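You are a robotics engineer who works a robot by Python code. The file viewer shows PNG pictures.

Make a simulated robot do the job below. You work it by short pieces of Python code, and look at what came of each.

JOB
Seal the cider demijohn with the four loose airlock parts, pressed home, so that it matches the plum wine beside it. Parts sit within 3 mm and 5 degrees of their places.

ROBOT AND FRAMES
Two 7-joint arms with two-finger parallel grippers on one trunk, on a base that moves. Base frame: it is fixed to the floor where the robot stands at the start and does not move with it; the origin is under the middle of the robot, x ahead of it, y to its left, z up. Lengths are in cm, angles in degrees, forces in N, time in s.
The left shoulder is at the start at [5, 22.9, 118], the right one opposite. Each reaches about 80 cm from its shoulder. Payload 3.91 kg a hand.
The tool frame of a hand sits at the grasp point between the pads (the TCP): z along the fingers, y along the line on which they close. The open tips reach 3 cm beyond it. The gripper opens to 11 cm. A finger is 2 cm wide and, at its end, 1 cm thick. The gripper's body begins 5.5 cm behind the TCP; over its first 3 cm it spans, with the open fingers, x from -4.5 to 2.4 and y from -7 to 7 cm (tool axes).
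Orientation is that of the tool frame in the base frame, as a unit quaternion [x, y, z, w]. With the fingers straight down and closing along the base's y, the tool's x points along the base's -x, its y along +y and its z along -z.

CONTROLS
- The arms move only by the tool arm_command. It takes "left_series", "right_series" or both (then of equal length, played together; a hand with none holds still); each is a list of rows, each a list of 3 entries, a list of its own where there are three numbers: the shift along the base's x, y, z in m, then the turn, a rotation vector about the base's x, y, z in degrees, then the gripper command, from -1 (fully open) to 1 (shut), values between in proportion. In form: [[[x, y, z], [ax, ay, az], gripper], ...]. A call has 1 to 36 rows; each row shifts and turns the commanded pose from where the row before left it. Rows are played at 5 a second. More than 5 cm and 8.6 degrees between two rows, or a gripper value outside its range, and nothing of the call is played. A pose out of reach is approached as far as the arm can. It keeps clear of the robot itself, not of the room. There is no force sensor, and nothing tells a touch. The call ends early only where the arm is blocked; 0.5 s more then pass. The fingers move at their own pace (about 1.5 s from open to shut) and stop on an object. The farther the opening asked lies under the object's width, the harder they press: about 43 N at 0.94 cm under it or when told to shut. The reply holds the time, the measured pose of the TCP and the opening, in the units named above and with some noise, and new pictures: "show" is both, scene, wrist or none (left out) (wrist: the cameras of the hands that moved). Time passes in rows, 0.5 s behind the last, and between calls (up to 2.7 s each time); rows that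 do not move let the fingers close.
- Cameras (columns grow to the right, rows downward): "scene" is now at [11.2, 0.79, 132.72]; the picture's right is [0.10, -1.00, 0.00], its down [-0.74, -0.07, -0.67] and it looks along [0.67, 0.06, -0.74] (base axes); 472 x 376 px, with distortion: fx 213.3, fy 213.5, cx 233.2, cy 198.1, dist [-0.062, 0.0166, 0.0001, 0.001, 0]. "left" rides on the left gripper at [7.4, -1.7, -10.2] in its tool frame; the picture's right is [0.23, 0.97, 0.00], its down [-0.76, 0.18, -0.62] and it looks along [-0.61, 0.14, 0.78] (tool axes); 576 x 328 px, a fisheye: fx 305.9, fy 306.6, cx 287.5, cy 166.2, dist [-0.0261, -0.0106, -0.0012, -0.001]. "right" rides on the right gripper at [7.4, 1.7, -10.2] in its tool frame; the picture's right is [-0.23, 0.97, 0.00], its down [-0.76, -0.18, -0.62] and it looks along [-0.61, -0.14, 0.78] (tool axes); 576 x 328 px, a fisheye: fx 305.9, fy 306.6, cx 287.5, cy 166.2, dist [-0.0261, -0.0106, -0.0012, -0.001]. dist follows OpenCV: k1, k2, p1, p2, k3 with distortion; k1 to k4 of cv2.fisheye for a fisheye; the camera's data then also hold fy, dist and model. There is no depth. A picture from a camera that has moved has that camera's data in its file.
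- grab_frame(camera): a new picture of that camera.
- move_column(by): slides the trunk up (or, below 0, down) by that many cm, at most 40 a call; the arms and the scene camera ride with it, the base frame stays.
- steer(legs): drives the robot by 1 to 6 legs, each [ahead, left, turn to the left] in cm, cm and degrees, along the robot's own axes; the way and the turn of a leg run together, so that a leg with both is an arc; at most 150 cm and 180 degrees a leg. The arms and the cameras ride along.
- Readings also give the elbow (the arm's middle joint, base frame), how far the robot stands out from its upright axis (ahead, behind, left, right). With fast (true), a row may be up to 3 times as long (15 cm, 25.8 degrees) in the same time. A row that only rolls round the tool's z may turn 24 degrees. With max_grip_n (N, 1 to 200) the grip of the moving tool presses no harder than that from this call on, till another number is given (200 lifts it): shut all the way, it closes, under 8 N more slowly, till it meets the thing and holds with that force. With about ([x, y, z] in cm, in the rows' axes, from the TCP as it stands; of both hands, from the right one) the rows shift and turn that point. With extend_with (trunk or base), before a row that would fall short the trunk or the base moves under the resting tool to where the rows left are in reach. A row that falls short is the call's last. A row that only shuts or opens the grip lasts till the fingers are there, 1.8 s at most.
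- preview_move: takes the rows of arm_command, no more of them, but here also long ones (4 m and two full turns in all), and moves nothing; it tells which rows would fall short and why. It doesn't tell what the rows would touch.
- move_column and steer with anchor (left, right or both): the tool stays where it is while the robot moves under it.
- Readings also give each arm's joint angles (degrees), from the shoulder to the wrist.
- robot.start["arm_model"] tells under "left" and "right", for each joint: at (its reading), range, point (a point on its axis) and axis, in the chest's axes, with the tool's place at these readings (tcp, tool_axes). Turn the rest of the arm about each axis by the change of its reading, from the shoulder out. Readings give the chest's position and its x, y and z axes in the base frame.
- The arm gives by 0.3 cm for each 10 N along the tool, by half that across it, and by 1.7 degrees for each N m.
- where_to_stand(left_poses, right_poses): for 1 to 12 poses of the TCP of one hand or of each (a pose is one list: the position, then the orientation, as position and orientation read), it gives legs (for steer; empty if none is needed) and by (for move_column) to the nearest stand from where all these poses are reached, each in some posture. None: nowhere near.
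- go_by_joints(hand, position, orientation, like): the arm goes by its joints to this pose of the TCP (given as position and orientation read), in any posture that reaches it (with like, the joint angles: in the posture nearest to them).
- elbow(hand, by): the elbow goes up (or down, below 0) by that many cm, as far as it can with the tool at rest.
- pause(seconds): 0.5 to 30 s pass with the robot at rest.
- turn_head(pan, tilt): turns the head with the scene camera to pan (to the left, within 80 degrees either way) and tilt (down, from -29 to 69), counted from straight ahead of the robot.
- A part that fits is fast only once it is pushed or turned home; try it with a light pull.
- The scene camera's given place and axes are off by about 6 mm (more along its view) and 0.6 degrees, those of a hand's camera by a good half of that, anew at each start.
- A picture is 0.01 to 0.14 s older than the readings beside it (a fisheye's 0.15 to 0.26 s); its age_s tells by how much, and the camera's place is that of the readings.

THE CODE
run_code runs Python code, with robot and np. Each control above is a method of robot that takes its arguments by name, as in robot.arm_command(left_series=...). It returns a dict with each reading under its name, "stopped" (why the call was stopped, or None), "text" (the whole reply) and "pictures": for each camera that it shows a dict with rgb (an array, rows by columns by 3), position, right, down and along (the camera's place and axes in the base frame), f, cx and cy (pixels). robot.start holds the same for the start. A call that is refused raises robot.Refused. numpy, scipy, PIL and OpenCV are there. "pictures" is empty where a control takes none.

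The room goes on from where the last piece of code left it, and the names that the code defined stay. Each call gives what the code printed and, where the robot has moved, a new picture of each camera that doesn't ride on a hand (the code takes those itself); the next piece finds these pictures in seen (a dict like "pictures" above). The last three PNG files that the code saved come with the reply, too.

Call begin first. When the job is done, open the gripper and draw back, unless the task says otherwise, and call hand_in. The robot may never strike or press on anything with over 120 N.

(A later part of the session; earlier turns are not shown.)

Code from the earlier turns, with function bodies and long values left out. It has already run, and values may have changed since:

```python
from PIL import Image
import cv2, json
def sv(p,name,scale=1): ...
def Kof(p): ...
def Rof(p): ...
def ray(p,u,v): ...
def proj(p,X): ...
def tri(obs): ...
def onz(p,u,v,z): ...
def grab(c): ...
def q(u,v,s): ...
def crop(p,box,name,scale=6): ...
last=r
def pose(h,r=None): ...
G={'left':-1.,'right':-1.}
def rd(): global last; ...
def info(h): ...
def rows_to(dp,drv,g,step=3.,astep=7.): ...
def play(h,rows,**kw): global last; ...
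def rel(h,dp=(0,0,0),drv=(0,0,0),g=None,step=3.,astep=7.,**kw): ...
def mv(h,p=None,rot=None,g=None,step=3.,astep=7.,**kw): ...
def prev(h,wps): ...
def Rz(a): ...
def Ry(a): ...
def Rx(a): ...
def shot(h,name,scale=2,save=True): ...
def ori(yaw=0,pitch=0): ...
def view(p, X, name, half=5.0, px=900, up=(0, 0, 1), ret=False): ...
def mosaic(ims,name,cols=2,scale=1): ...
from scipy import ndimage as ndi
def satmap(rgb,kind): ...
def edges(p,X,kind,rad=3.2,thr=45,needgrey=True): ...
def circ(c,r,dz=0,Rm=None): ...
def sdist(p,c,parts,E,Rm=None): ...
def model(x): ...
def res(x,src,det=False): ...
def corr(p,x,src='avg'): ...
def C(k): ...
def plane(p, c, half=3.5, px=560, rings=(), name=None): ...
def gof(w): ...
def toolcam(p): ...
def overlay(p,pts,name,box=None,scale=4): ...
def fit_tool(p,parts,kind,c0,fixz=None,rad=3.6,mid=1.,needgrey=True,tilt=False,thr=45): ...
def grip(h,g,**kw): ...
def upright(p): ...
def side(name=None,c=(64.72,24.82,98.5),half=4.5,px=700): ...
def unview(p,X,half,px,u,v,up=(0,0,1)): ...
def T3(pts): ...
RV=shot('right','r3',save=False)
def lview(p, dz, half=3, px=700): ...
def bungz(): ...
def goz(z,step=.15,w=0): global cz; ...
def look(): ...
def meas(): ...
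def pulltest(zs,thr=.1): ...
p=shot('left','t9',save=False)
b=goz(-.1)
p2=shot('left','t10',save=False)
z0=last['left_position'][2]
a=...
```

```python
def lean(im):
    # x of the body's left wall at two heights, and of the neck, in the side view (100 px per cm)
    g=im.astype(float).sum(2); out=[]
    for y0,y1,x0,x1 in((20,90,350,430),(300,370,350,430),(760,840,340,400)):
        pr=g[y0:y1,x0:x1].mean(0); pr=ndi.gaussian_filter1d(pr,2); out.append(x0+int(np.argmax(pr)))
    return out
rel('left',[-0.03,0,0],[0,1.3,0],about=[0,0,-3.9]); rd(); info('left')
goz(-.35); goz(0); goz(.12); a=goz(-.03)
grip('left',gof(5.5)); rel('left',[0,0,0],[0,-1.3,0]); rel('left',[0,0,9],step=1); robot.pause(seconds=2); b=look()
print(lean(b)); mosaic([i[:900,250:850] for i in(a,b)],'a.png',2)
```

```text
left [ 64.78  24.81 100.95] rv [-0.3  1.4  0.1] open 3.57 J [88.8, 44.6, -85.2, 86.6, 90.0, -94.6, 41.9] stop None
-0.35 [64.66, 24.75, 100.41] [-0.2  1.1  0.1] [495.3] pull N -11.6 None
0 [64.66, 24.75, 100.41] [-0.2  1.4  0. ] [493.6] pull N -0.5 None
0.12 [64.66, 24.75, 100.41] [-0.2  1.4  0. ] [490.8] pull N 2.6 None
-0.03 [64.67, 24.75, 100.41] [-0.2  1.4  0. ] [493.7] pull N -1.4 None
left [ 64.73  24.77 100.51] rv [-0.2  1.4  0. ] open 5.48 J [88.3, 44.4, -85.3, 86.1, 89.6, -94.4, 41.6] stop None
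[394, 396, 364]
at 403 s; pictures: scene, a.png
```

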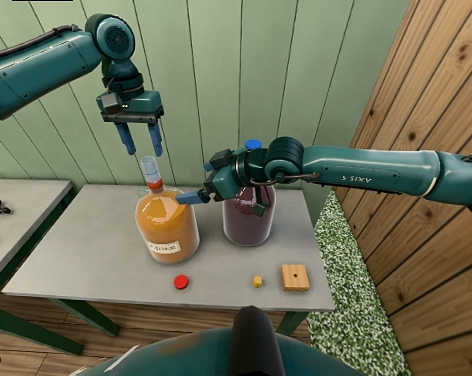

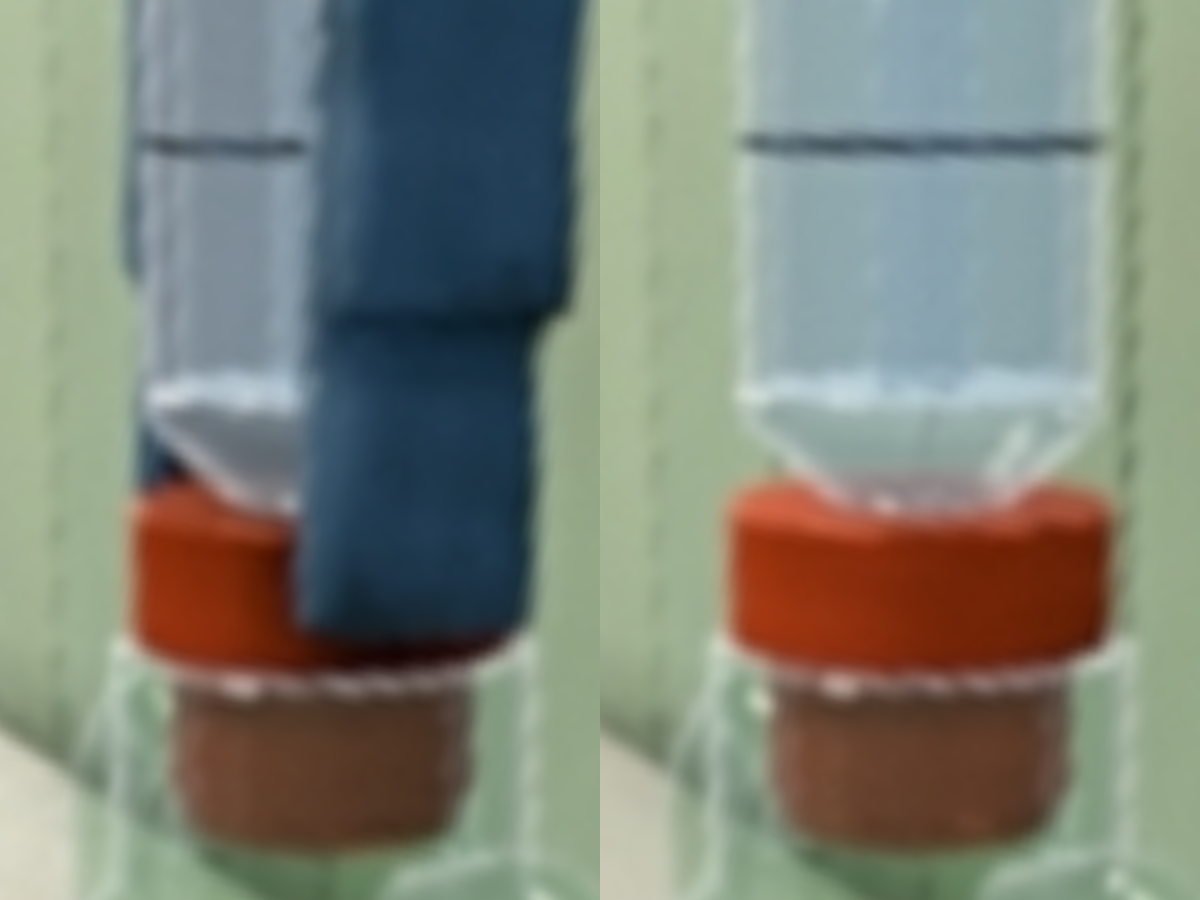

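```python
rel('left',[-0.04,0.04,-9],[0.15,0,0],step=1); p=shot('left','t11',save=False); info('left')
grip('left',1,max_grip_n=25); cz=0
goz(0); goz(.07,.04); goz(.14,.04); a=goz(.2,.04); goz(0)
mosaic([lview(p,2,4,700),cv2.resize(a,(700,700))],'a.png',2)
```

```text
left [ 64.77  24.86 100.56] rv [-0.2  0.3  0.1] open 5.48 J [86.7, 44.8, -82.7, 87.3, 87.8, -95.1, 42.2] stop None
left [ 64.78  24.86 100.57] rv [-0.2  0.3  0.1] open 3.6 J [86.7, 44.8, -82.7, 87.3, 87.8, -95.1, 42.2] stop None
0 [64.78, 24.86, 100.57] [-0.2  0.3  0.1] [489.4] pull N -1.9 None
0.07 [64.78, 24.86, 100.57] [-0.2  0.3  0.1] [489.5] pull N 0.5 None
0.14 [64.78, 24.86, 100.57] [-0.2  0.3  0.1] [489.5] pull N 2.8 None
0.2 [64.77, 24.81, 100.6] [-0.1  0.5  0. ] [486.1] pull N 3.7 None
0 [64.78, 24.83, 100.56] [-0.2  0.3  0. ] [491.4] pull N -1.2 None
at 412 s; pictures: scene, a.png
```

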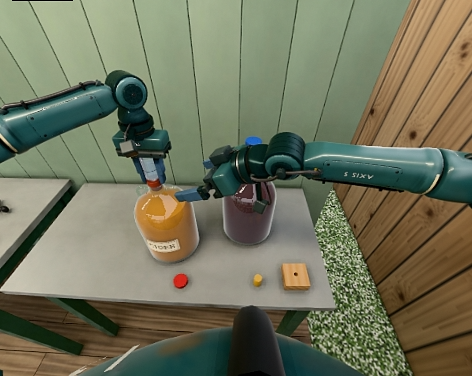

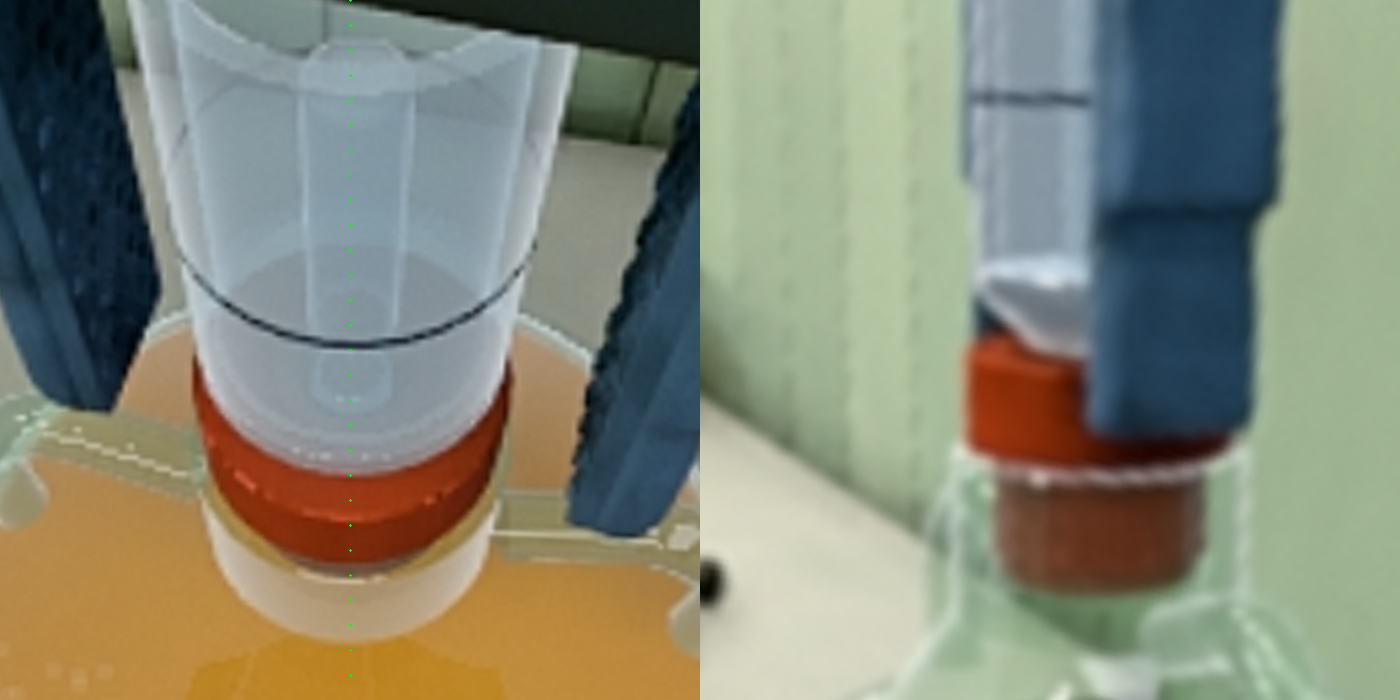

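```python
def q_(z,step=.06):
    global cz
    rel('left',[0,0,z-cz],step=step); cz=z; rd(); return meas()[1][0],last['left_position']
def grip_(g,**kw):
    G['left']=g; play('left',[[[0,0,0],[0,0,0],float(g)]],**kw); rd()
grip_(gof(5)); rel('left',[-0.08,0,-0.1],[0.15,-0.25,0]); grip_(1,max_grip_n=43); cz=0
for i in range(3):
    print('cycle',i,'0',q_(0)); q_(-.7,.15); q_(0,.15); print('  pressed, pull',q_(.24)); print('  back',q_(0))
    grip_(gof(4.6)); robot.pause(seconds=1); grip_(1,max_grip_n=43); print('  regrip',q_(0)); print('  pull .14',q_(.14)); print('  pull .24',q_(.24)); q_(0)
    grip_(gof(4.6)); grip_(1,max_grip_n=43)
```

```text
cycle 0 0 (np.float64(488.65671641791045), [64.59, 24.82, 100.41])
  pressed, pull (np.float64(484.18367346938777), [64.59, 24.82, 100.41])
  back (np.float64(484.531914893617), [64.59, 24.82, 100.41])
  regrip (np.float64(488.4179104477612), [64.71, 24.86, 100.48])
  pull .14 (np.float64(488.6212121212121), [64.72, 24.86, 100.48])
  pull .24 (np.float64(487.5507246376812), [64.72, 24.86, 100.48])
cycle 1 0 (np.float64(489.425), [64.64, 24.8, 100.56])
  pressed, pull (np.float64(487.7285714285714), [64.64, 24.8, 100.56])
  back (np.float64(488.25373134328356), [64.64, 24.8, 100.56])
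  regrip (np.float64(487.1923076923077), [64.61, 24.81, 100.38])
  pull .14 (np.float64(488.26153846153846), [64.61, 24.81, 100.38])
  pull .24 (np.float64(486.5263157894737), [64.61, 24.81, 100.38])
cycle 2 0 (np.float64(487.90666666666664), [64.67, 24.8, 100.49])
  pressed, pull (np.float64(481.27027027027026), [64.67, 24.81, 100.49])
  back (np.float64(485.3673469387755), [64.67, 24.8, 100.49])
  regrip (np.float64(487.3333333333333), [64.69, 24.82, 100.52])
  pull .14 (np.float64(486.7758620689655), [64.7, 24.82, 100.52])
  pull .24 (np.float64(485.462962962963), [64.7, 24.82, 100.52])
at 469 s; pictures: scene
```

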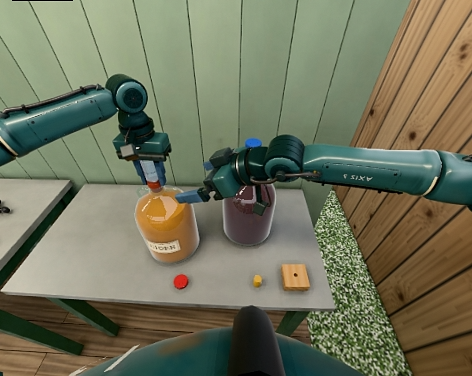

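```python
def linez():
    g=look().astype(float).sum(2)[80:200,410:490].mean(1); g=ndi.gaussian_filter1d(g,2); return 80+int(np.argmin(g))
grip_(gof(4.8)); rel('left',[0,0,3.2],step=.6); grip_(1,max_grip_n=30); cz=0
print('body 0',q_(0),linez()); print('press',q_(-.7,.15),linez()); print(q_(0,.15),linez()); print('pull',q_(.15),linez()); print(q_(0),linez())
grip_(gof(4.8)); rel('left',[0,0,-3.2],step=.6); grip_(1,max_grip_n=43); cz=0
print('flange 0',q_(0),linez()); print('pull',q_(.2),linez()); print('press',q_(-.8,.15),linez()); q_(0,.15); print('pull',q_(.22),linez()); q_(-.3); print(q_(0),linez())
grip_(gof(5.5)); rel('left',[0,0,10],step=1); p=shot('left','t12',save=False); info('left')
mosaic([lview(p,8,4,700),side(c=(64.72,24.82,101),half=5)],'a.png',2)
```

```text
body 0 (np.float64(490.8805970149254), [64.62, 24.89, 103.73]) 145
press (np.float64(498.7671232876712), [64.61, 24.88, 103.73]) 149
(np.float64(493.6666666666667), [64.62, 24.89, 103.73]) 147
pull (np.float64(490.83076923076925), [64.63, 24.89, 103.73]) 145
(np.float64(491.2121212121212), [64.62, 24.89, 103.73]) 145
flange 0 (np.float64(488.20588235294116), [64.52, 24.76, 100.5]) 145
pull (np.float64(487.2236842105263), [64.52, 24.76, 100.5]) 144
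press (np.float64(494.41509433962267), [64.52, 24.76, 100.5]) 149
pull (np.float64(490.54411764705884), [64.53, 24.76, 100.5]) 146
(np.float64(493.77777777777777), [64.53, 24.76, 100.5]) 147
left [ 64.57  24.79 110.61] rv [-0.1  0.1 -0.1] open 5.46 J [96.1, 42.9, -78.6, 84.0, 93.1, -106.0, 41.8] stop None
at 499 s; pictures: scene, a.png
```

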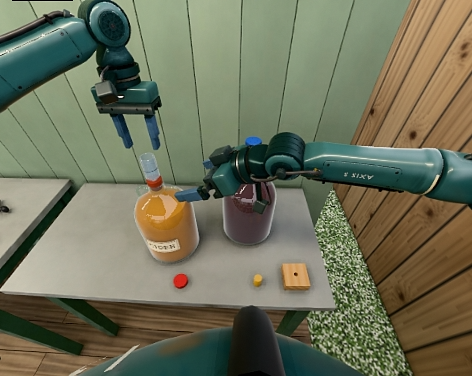

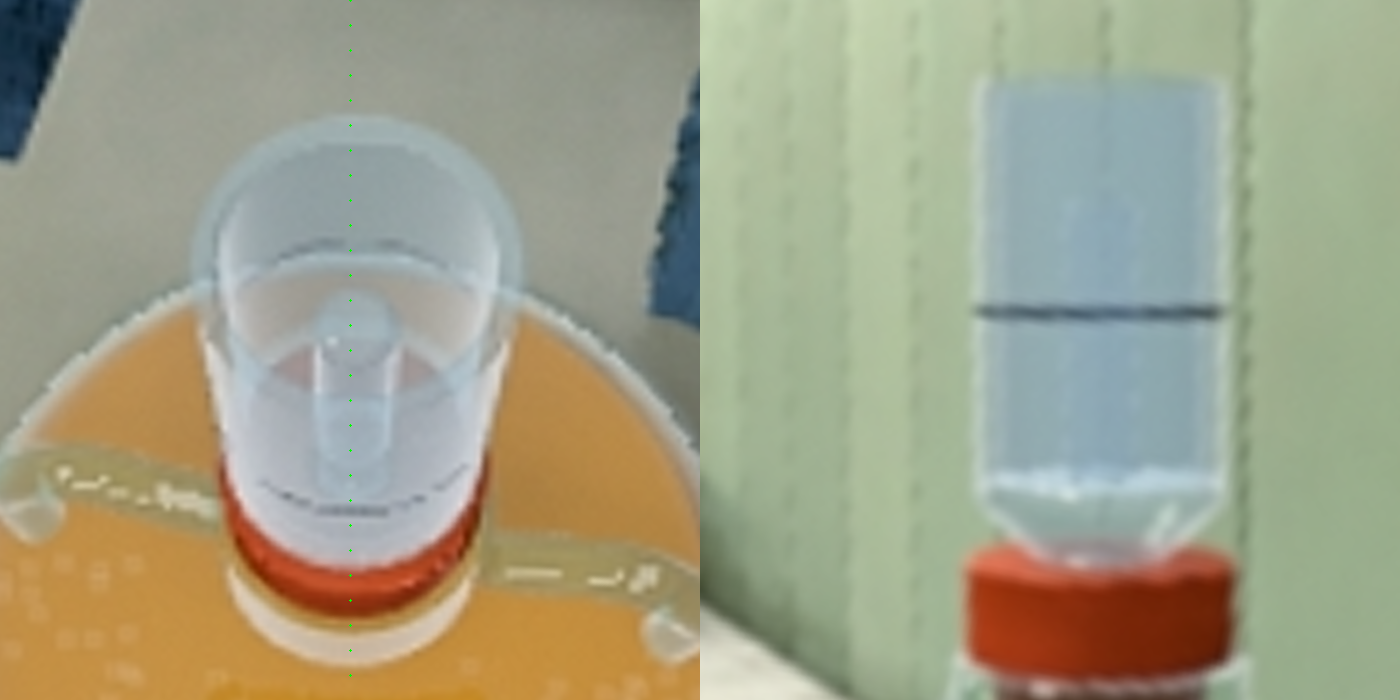

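```python
def right_out():
    mv('right',[56,0,107],ori(60,45)); mv('right',[54,-14,110],ori(20,10)); mv('right',[45,-42,108],ori(0,0)); info('right')
def right_in(z=103.5):
    global RV
    mv('right',[54,-14,110],ori(20,10)); mv('right',[56,0,107.5],ori(60,45)); mv('right',[60,11,z],ori(73,60),step=2); info('right')
    RV=shot('right','rv',save=False)
right_out()
mv('left',[52,10,110],ori(0,0)); mv('left',[52,-3.9,95],ori(0,0)); mv('left',[53.2,-3.9,80],ori(0,0),g=gof(4.5)); p=shot('left','f1',save=False); info('left')
FLOAT=[[(1.09,0),(1.09,-3.37)]]
print(fit_tool(p,FLOAT,'yellow',[0,0,6.9]),fit_tool(p,FLOAT,'yellow',[0,0,6.9],fixz=p['tcp'][2]-73.12))
Image.fromarray(lview(p,7,4,800)).save('a.png')
```

```text
right [ 45.12 -42.07 108.1 ] rv [-0.1 -0.1  0. ] open 11.02 J [110.5, 92.5, -92.1, 119.2, -81.7, 106.3, -151.8] stop None
left [53.06 -3.72 80.08] rv [ 0.1 -0.1  0. ] open 4.46 J [73.5, 5.6, -104.9, 84.2, 74.4, -72.5, 83.0] stop None
(array([-0.155, -0.077,  6.981,  0.   ,  0.   ]), 0.24, 131) (array([-0.146, -0.079,  6.96 ,  0.   ,  0.   ]), 0.24, 131)
at 511 s; pictures: scene, a.png
```

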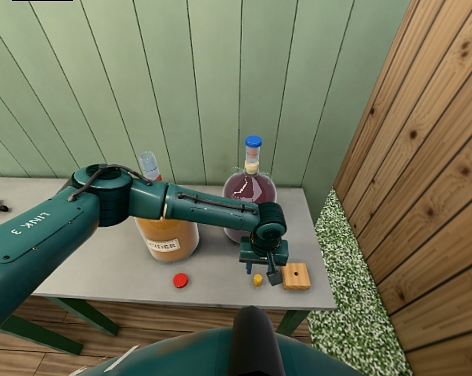

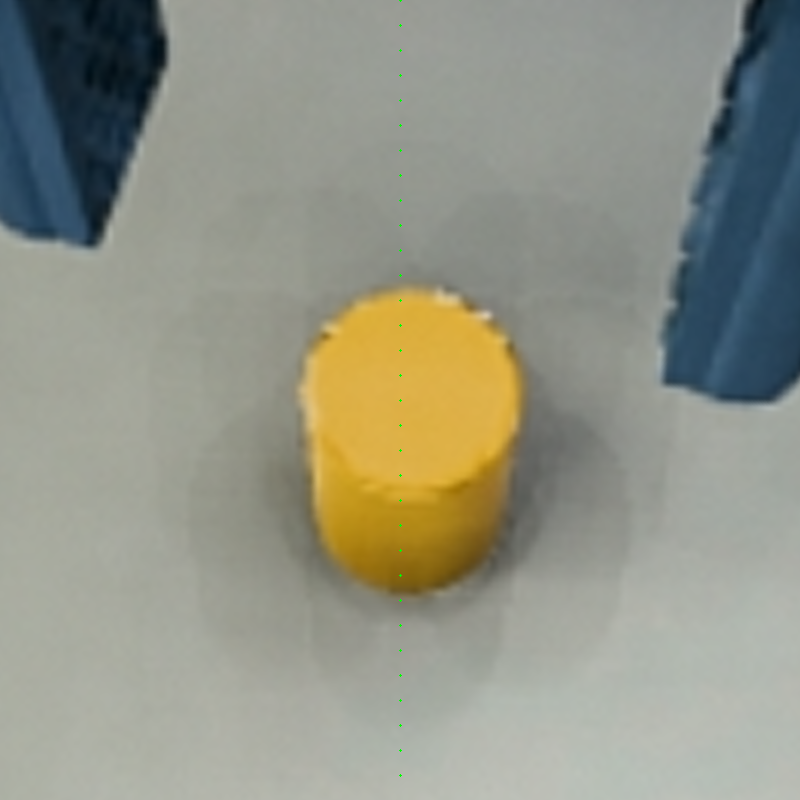

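```python
rel('left',[0.15,-0.06,-4.6],step=1); p=shot('left','f2',save=False); info('left')
x,e,n=fit_tool(p,FLOAT,'yellow',[0,0,2.4]); print(x,e,n)
rel('left',[-x[0],x[1]+0.04,2.35-x[2]]); p=shot('left','f2',save=False); print(fit_tool(p,FLOAT,'yellow',[0,0,2.4]))
grip('left',1,max_grip_n=12); p=shot('left','f3',save=False); print(fit_tool(p,FLOAT,'yellow',[0,0,2.4]))
rel('left',[0,0,6],step=1.2); p2=shot('left','f4',save=False); info('left'); print(fit_tool(p2,FLOAT,'yellow',[0,0,2.4]),fit_tool(p2,FLOAT,'yellow',[0,0,2.4],tilt=True))
mosaic([lview(p,3.5,3,700),lview(p2,3.5,3,700)],'a.png',2)
```

```text
left [53.46 -3.91 75.43] rv [ 0.1 -0.1  0. ] open 4.46 J [68.4, 3.6, -106.7, 77.1, 71.5, -68.7, 80.0] stop None
[ 0.12  -0.05   2.482  0.     0.   ] 0.29 164
(array([ 0.026, -0.057,  2.386,  0.   ,  0.   ]), 0.35, 163)
left [53.18 -3.91 75.48] rv [ 0.   0.5 -0.1] open 2.15 J [68.1, 3.6, -106.6, 76.9, 71.8, -68.7, 79.7] stop None
(array([-0.088,  0.019,  2.471,  0.   ,  0.   ]), 0.34, 103)
left [53.23 -3.87 81.34] rv [0.  0.5 0. ] open 2.15 J [74.4, 6.0, -103.5, 84.8, 75.7, -74.0, 82.5] stop None
(array([-0.074,  0.006,  2.474,  0.   ,  0.   ]), 0.33, 110) (array([ 0.01 , -0.053,  2.354, -0.985, -0.749]), 0.28, 110)
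at 519 s; pictures: scene, a.png
```

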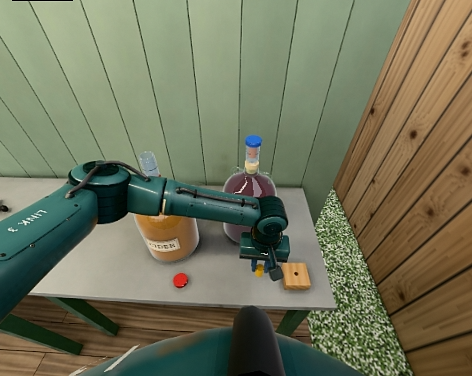

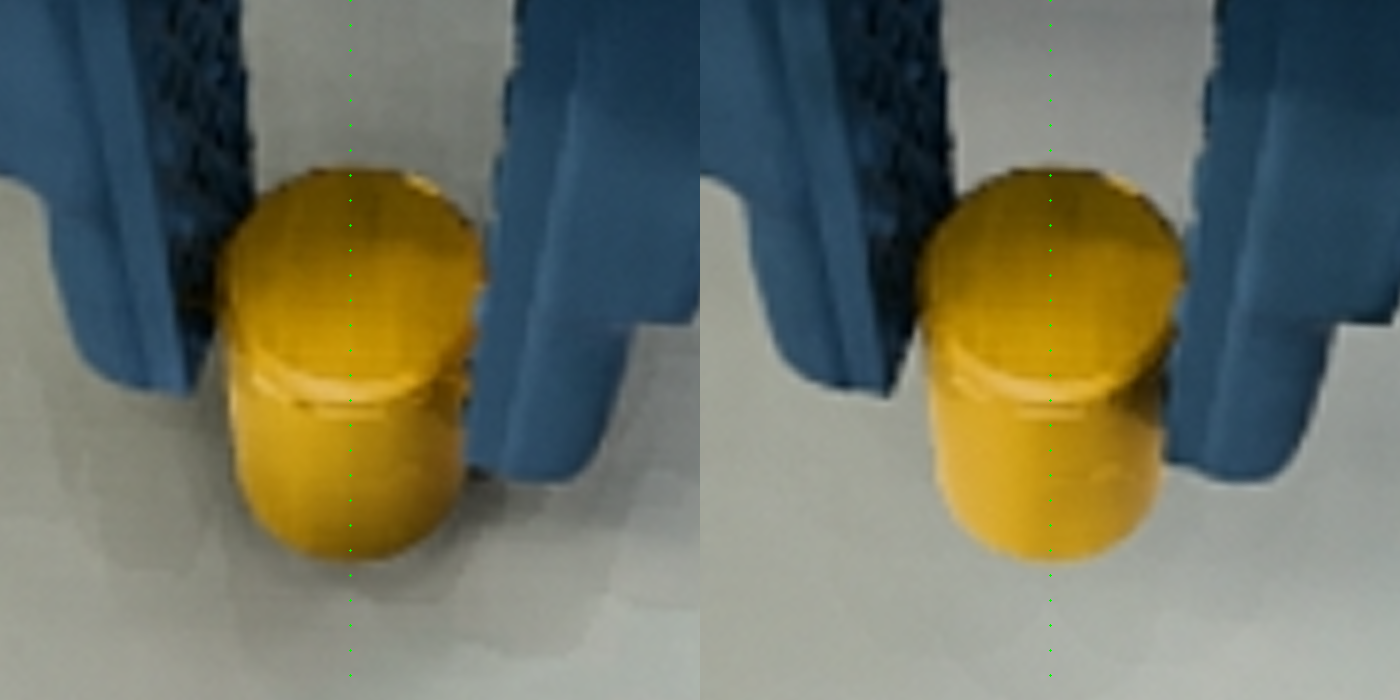

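```python
mv('left',[52,-2,98],ori(0,0),step=2.5); mv('left',[52,10,113.5],ori(0,0),step=2.5); rd(); info('left')
mv('left',[64.68,24.82,113.5],ori(0,0),step=2.5); rd(); info('left')
right_in(106)
p=shot('left','f5',save=False)
mosaic([lview(p,7,4,700),side(c=(64.72,24.82,106),half=5)],'a.png',2)
```

```text
left [ 51.88   9.97 113.61] rv [-0.2 -0.2  0.5] open 2.15 J [105.4, 32.9, -80.8, 108.2, 108.0, -102.1, 78.5] stop None
left [ 64.58  24.65 113.48] rv [ 0.2  0.  -0.1] open 2.15 J [103.2, 41.7, -83.6, 81.4, 97.7, -106.6, 41.1] stop None
right [ 60.2   11.1  106.18] rv [ 37.8 -51.5  65.5] open 11.02 J [87.1, 23.9, -91.4, 102.1, -103.6, 28.6, -167.9] stop None
at 533 s; pictures: scene, a.png
```

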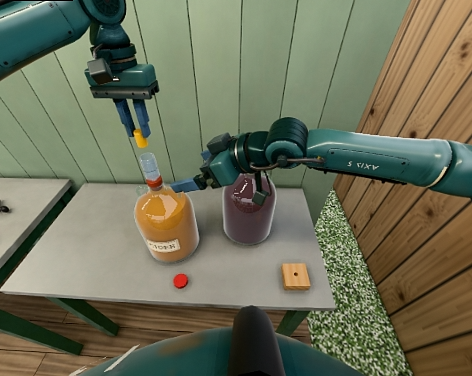

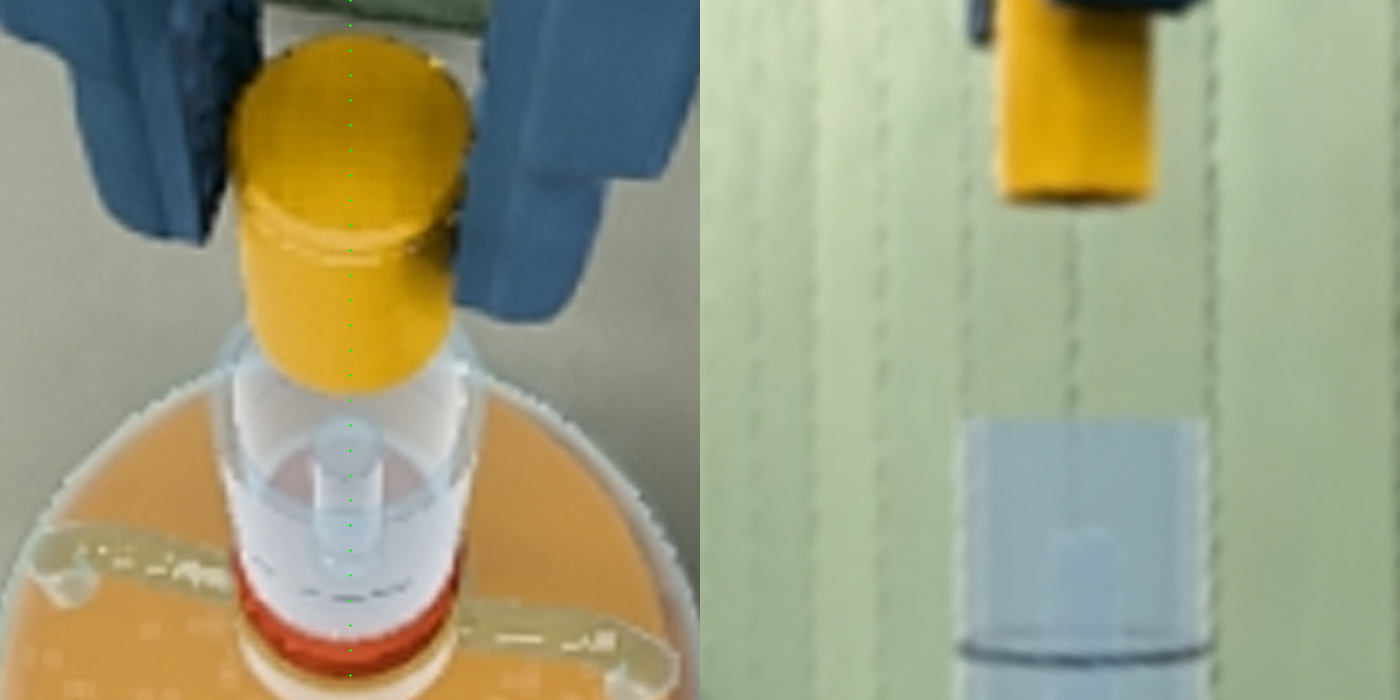

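```python
rel('left',[0.11,0.04,-2.8],step=.6); p=shot('left','f6',save=False); info('left')
mosaic([lview(p,6,3.5,700),side(c=(64.72,24.82,105),half=3.5)],'a.png',2)
```

```text
left [ 64.87  25.01 110.56] rv [ 0.2  0.  -0.1] open 2.15 J [99.8, 42.9, -84.2, 83.4, 95.7, -103.3, 41.2] stop None
at 535 s; pictures: scene, a.png
```

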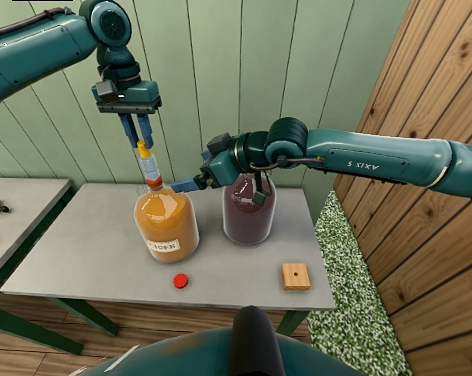

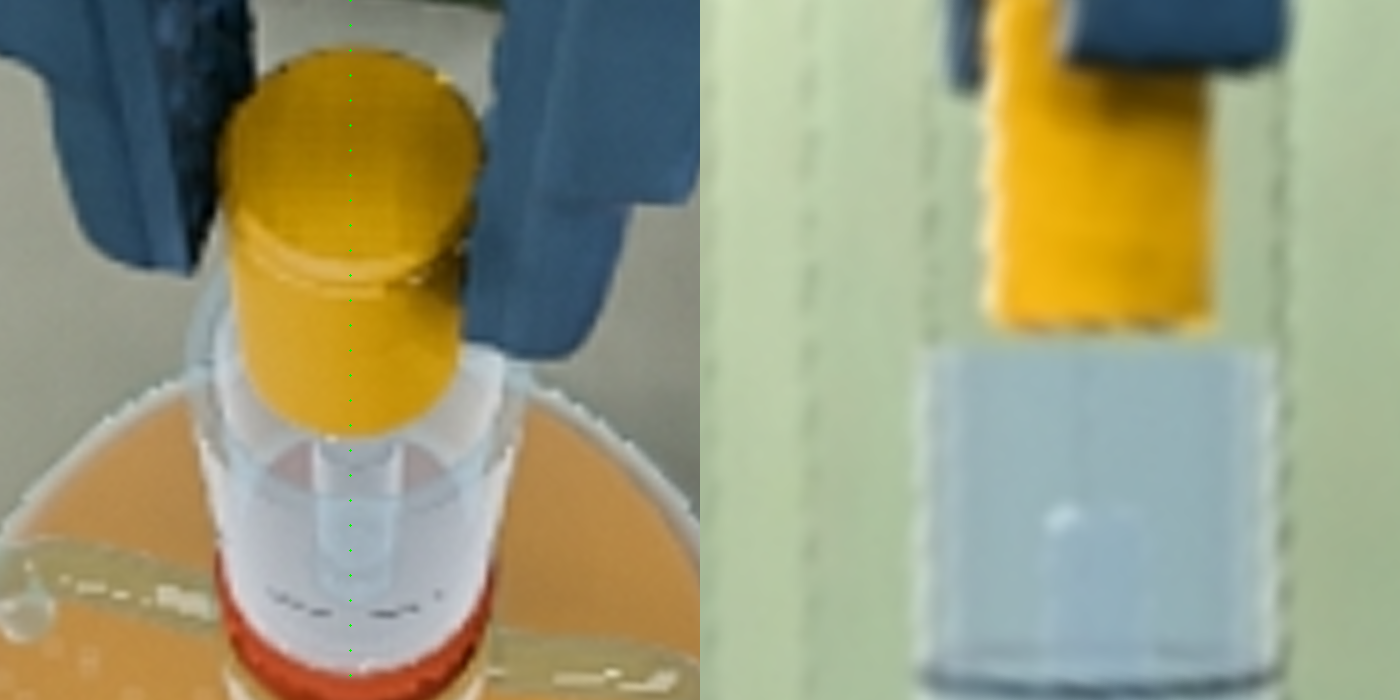

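```python
rel('left',[-0.03,-0.07,-1.3],step=.3); rd(); a=side(c=(64.72,24.82,104),half=3.5)
rel('left',[0,0,-1.05],step=.2); p=shot('left','f7',save=False); info('left')
mosaic([a,lview(p,4.5,3.5,700),side(c=(64.72,24.82,104),half=3.5)],'a.png',3,.85)
```

```text
left [ 64.66  24.8  108.3 ] rv [ 0.2  0.  -0.1] open 2.15 J [97.4, 43.7, -84.7, 85.1, 94.4, -101.0, 41.7] stop None
at 539 s; pictures: scene, a.png
```

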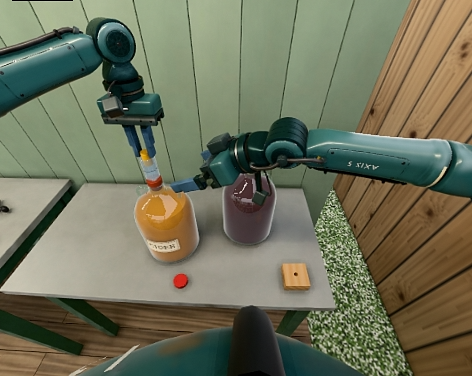

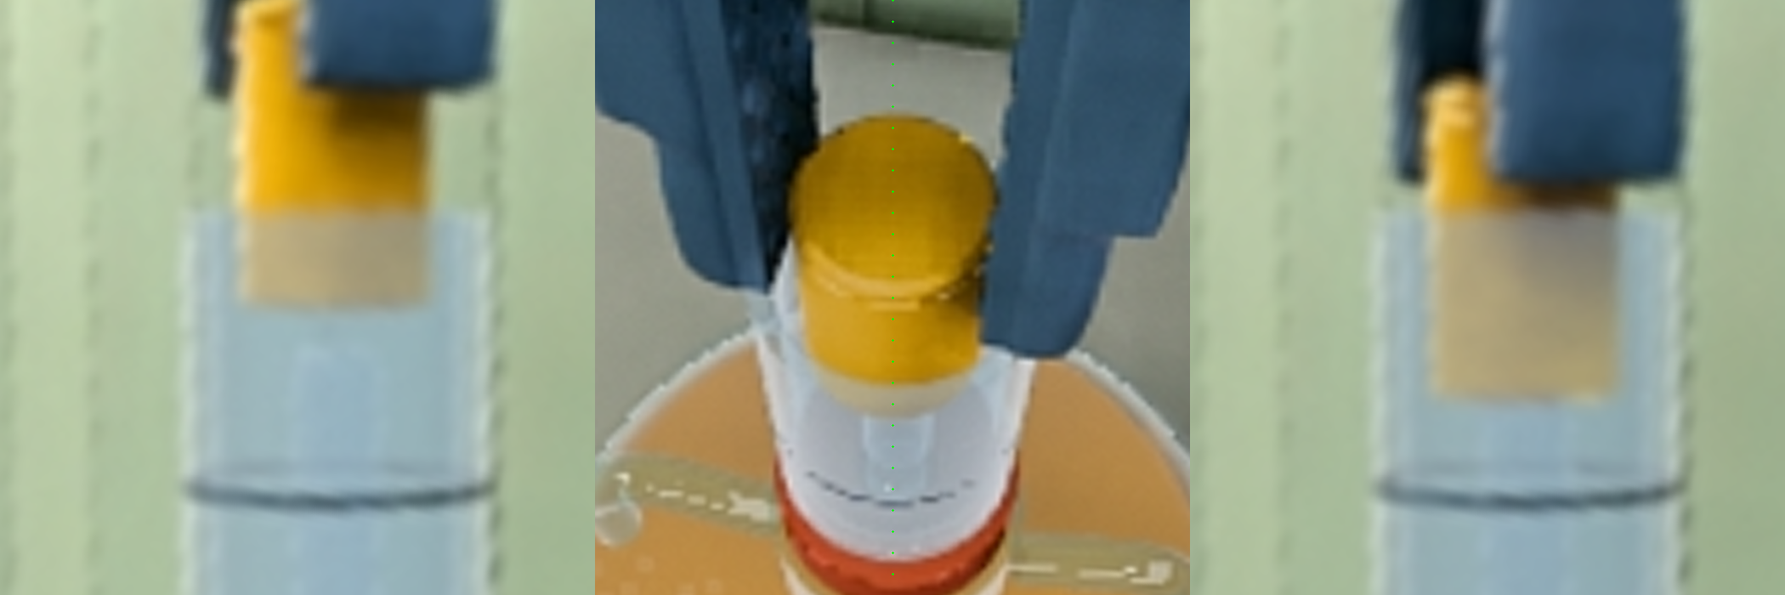

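```python
rel('left',[0.04,-0.04,-0.2],step=.1); rd()
grip('left',gof(2.7)); robot.pause(seconds=1); a=side(c=(64.72,24.82,102),half=4.5)
rel('left',[0,0,3],step=.8,g=gof(5)); p=shot('left','f8',save=False); info('left')
mosaic([a,lview(p,8,3.5,700),side(c=(64.72,24.82,102),half=4.5)],'a.png',3,.85)
```

```text
left [ 64.68  24.82 107.92] rv [ 0.2  0.  -0.1] open 2.76 J [97.1, 43.8, -84.7, 85.2, 94.2, -100.7, 41.8] stop None
left [ 64.82  24.82 111.07] rv [ 0.2  0.  -0.1] open 5.03 J [99.7, 42.6, -83.2, 83.2, 95.5, -104.3, 41.4] stop None
at 544 s; pictures: scene, a.png
```

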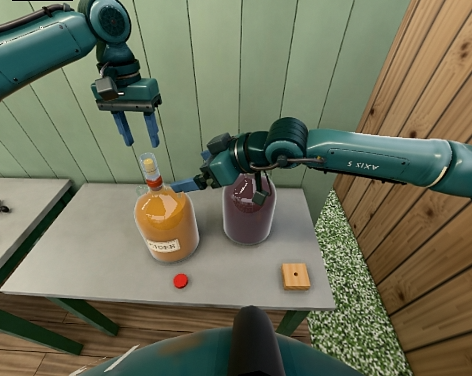

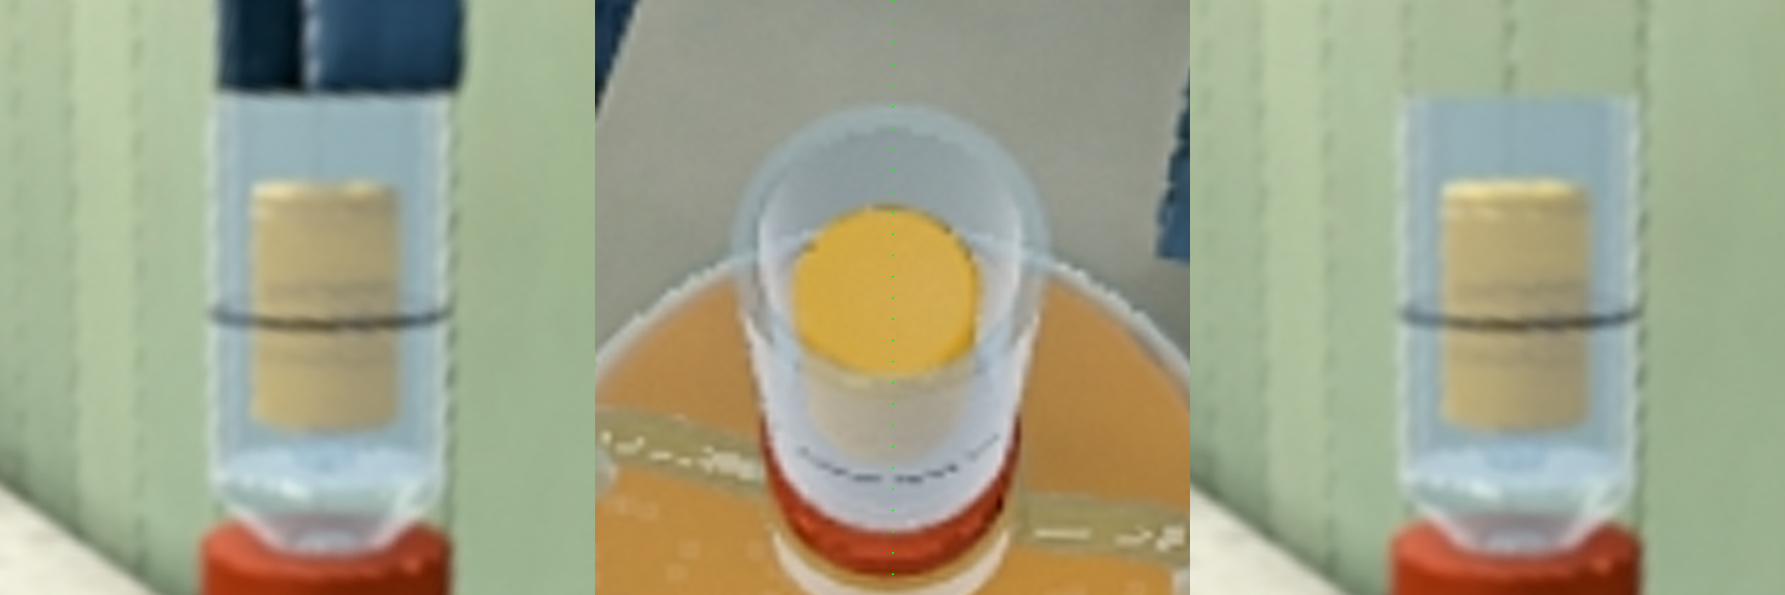

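```python
pts=np.vstack([circ([64.7,24.82,z],8.2) for z in(72,80,87)])
a=overlay(C('p5'),pts,None,None,2); b=overlay(C('n1'),pts,None,None,2)
mosaic([a,b],'a.png',1)
prev('left',[([52,20,112],ori(0,0)),([48,17.5,90],ori(23,0)),([51.2,19,73],ori(23,0))])
```

```text
every row is in reach
at 544 s; pictures: scene, a.png
```

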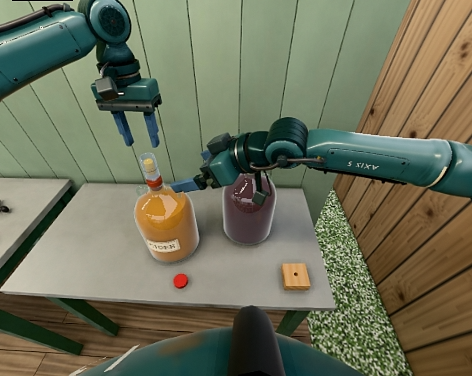

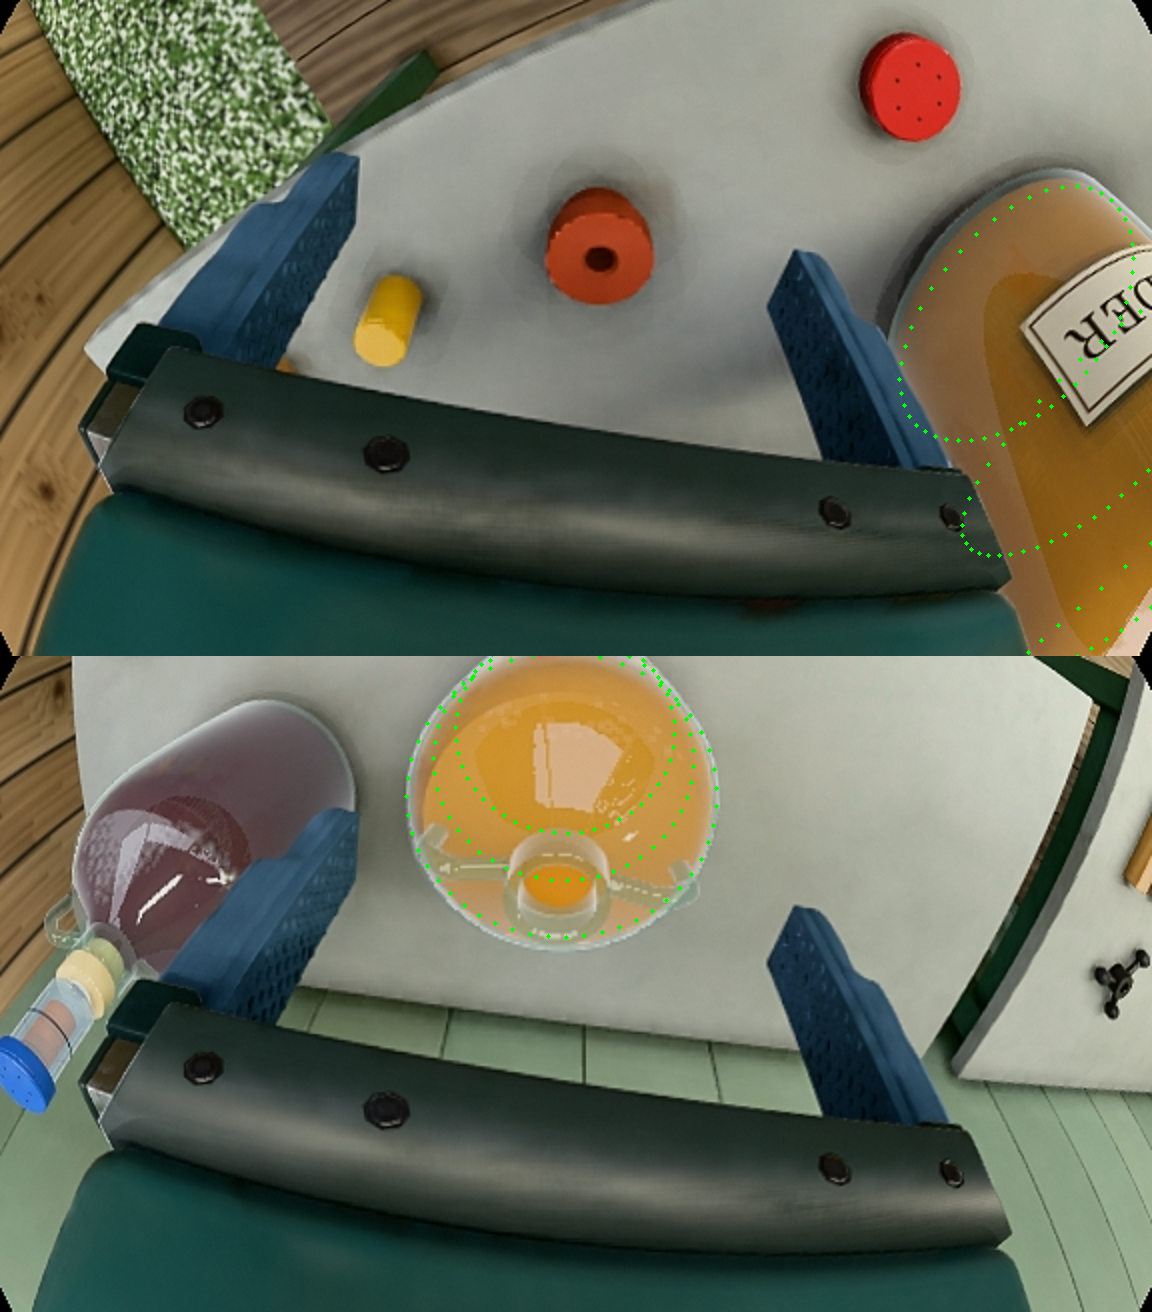

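```python
right_out()
mv('right',[35,-36,108],ori(10,0)); rd(); info('right')
r=robot.turn_head(pan=-65,tilt=25); ps=grab('scene'); rd()
tp,tR=pose('right')
pts=np.array([tp+tR.apply([x,0,z]) for x in(-4.5,-6.4,0) for z in np.arange(-24,4,1.)])
uv=proj(ps,pts); c=uv.mean(0).astype(int)
overlay(ps,pts,'a.png',(max(0,c[0]-90),max(0,c[1]-110),c[0]+90,c[1]+100),5)
r=robot.turn_head(pan=15,tilt=48)
```

```text
right [ 44.6  -42.13 107.8 ] rv [ 0.2 -0.3  0. ] open 11.02 J [112.6, 93.4, -93.9, 120.1, -81.5, 106.4, -151.8] stop None
right [ 35.41 -35.98 108.24] rv [-0.3  0.2 10. ] open 11.02 J [118.2, 102.1, -89.5, 142.2, -70.7, 111.9, -146.3] stop None
at 556 s; pictures: scene, a.png
```

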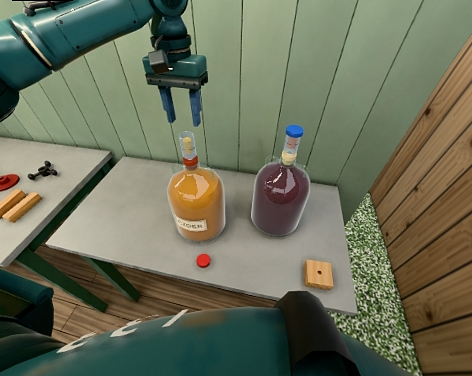

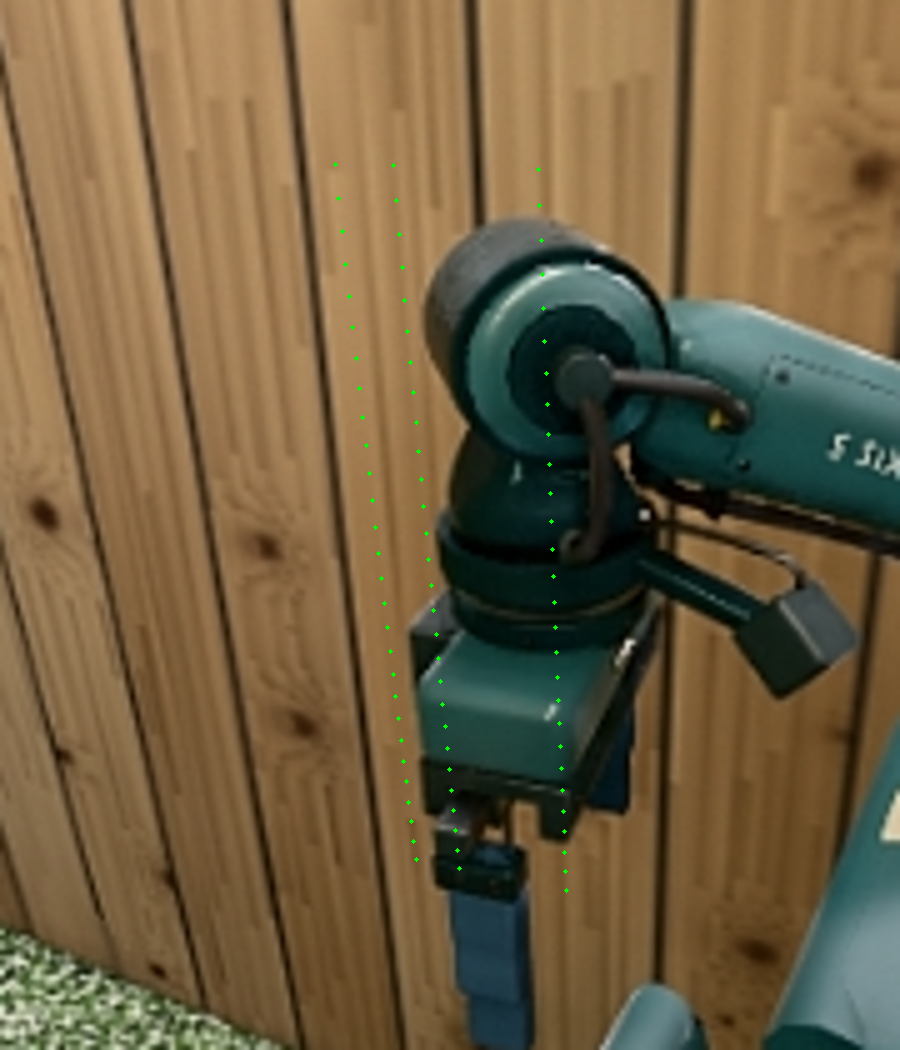

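```python
mv('right',[45,-42,108],ori(0,0))
mv('left',[50,19,112],ori(0,0),g=gof(6.5)); mv('left',[48,17.6,98],ori(23,0)); mv('left',[48,17.6,80],ori(23,0),step=2); p=shot('left','c1',save=False); info('left'); print(last['left_elbow'])
CAP=[[(2.07,0),(2.07,-1.15)]]
c0=p['R'].inv().apply(np.array([51.18,18.96,70.9])-p['tcp']); x,e,n=fit_tool(p,CAP,'red',c0,mid=.5); print(x,e,n,p['tcp']+p['R'].apply(x[:3]))
mv('left',[51.18,18.96,77],ori(23,0),step=1); p=shot('left','c2'); info('left')
x,e,n=fit_tool(p,CAP,'red',[0,0,6.1],mid=.5); print(x,e,n,p['tcp']+p['R'].apply(x[:3]))
```

```text
left [47.93 17.38 79.96] rv [ 0.   0.2 23.1] open 6.53 J [69.8, 46.3, -104.5, 115.3, 63.8, -70.9, 98.2] stop None
[39.1, 43.97, 109.63]
[-3.643  0.16   9.293  0.     0.   ] 0.4 162 [51.182 18.947 70.653]
left [51.15 18.91 76.92] rv [ 0.1 -0.2 23.1] open 6.53 J [69.1, 44.6, -106.1, 105.9, 65.0, -65.8, 91.8] stop None
[0.038 0.056 6.271 0.    0.   ] 0.53 191 [51.115 18.964 70.649]
at 565 s; pictures: scene, c2.png
```

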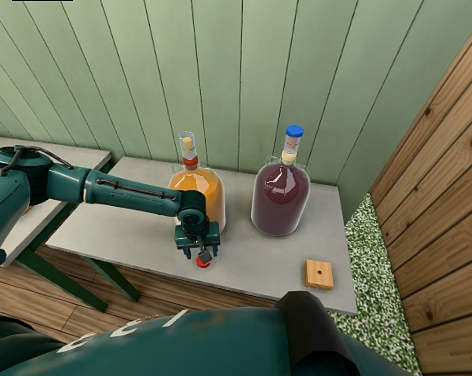

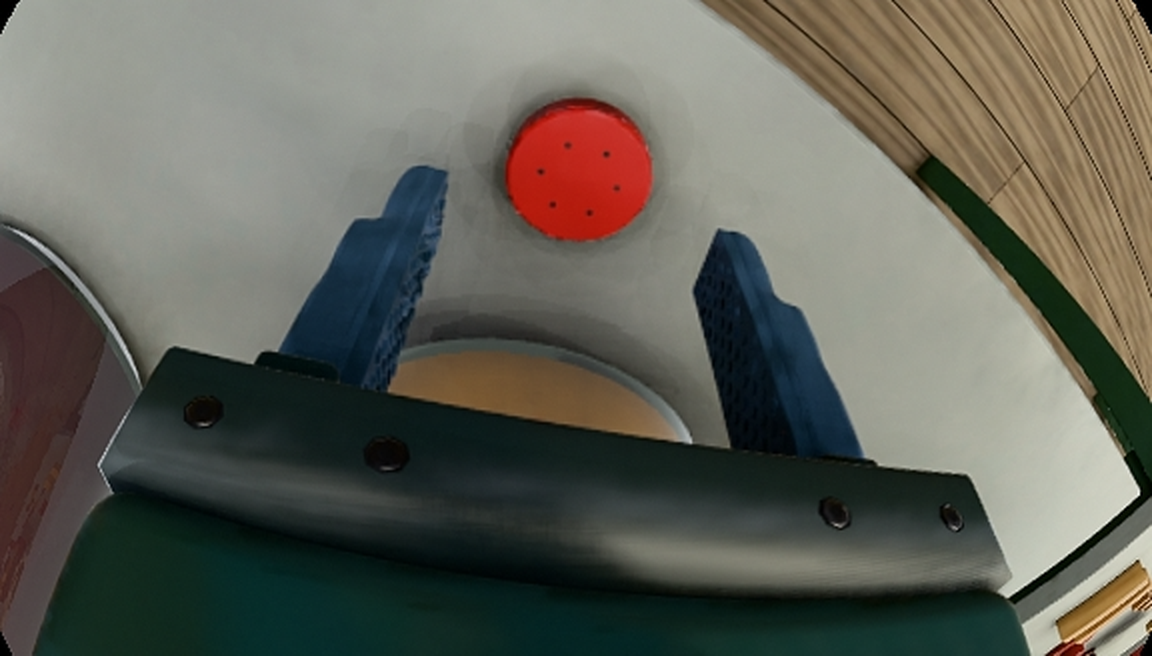

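```python
CAP=[[(2.05,0),(2.05,-1.1)]]
rel('left',[-0.03,0.03,-3.6],step=.6); p=shot('left','c3',save=False); info('left')
x,e,n=fit_tool(p,CAP,'red',[0,0,2.5],mid=.5); print(x,e,n)
d=p['R'].apply([x[0],x[1]+.04,0]); d[2]=0
if np.linalg.norm(d)>.06: rel('left',d)
p=shot('left','c3',save=False); print(fit_tool(p,CAP,'red',[0,0,2.5],mid=.5)); info('left')
Image.fromarray(lview(p,3,4,800)).save('a.png')
```

```text
left [51.32 18.96 73.22] rv [ 0.1 -0.2 23.1] open 6.53 J [65.2, 42.3, -106.6, 100.5, 62.6, -62.4, 90.9] stop None
[ 0.255 -0.001  2.519  0.     0.   ] 0.26 160
(array([ 0.021, -0.094,  2.558,  0.   ,  0.   ]), 0.43, 165)
left [51.24 19.04 73.3 ] rv [ 0.1 -0.2 23.1] open 6.53 J [65.0, 42.5, -106.7, 101.1, 62.2, -62.5, 91.3] stop None
at 568 s; pictures: scene, a.png
```

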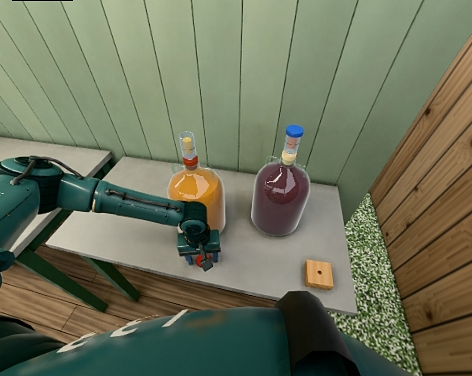

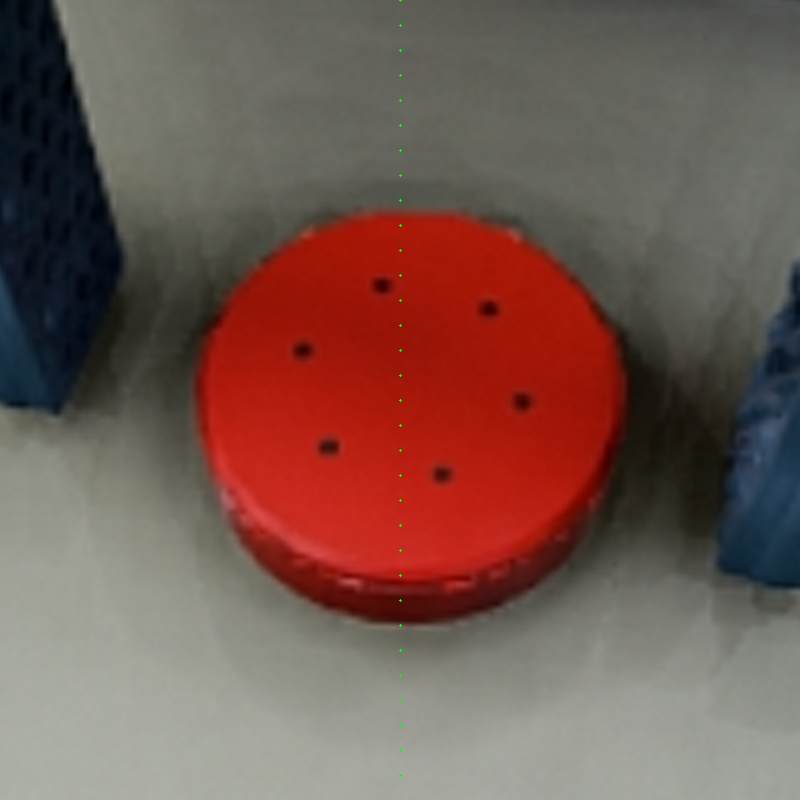

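```python
grip('left',1,max_grip_n=30); p=shot('left','c4',save=False); print(fit_tool(p,CAP,'red',[0,0,2.5],mid=.5))
rel('left',[-1,-0.4,4],step=1); p2=shot('left','c5',save=False); info('left'); print(fit_tool(p2,CAP,'red',[0,0,2.5],mid=.5),fit_tool(p2,CAP,'red',[0,0,2.5],mid=.5,tilt=True))
mosaic([lview(p,3,3.5,700),lview(p2,3,3.5,700)],'a.png',2)
```

```text
left [51.15 19.   73.37] rv [ 0.1 -0.2 23.1] open 4.11 J [65.0, 42.5, -106.7, 101.1, 62.2, -62.5, 91.3] stop None
(array([0.013, 0.002, 2.553, 0.   , 0.   ]), 0.34, 138)
left [49.98 18.56 77.35] rv [ 0.1 -0.2 23.1] open 4.11 J [68.5, 45.3, -105.9, 108.5, 63.4, -66.7, 94.0] stop None
(array([ 0.06 , -0.023,  2.488,  0.   ,  0.   ]), 0.52, 187) (array([ 0.059, -0.025,  2.496, -0.177, -0.199]), 0.51, 187)
at 572 s; pictures: scene, a.png
```

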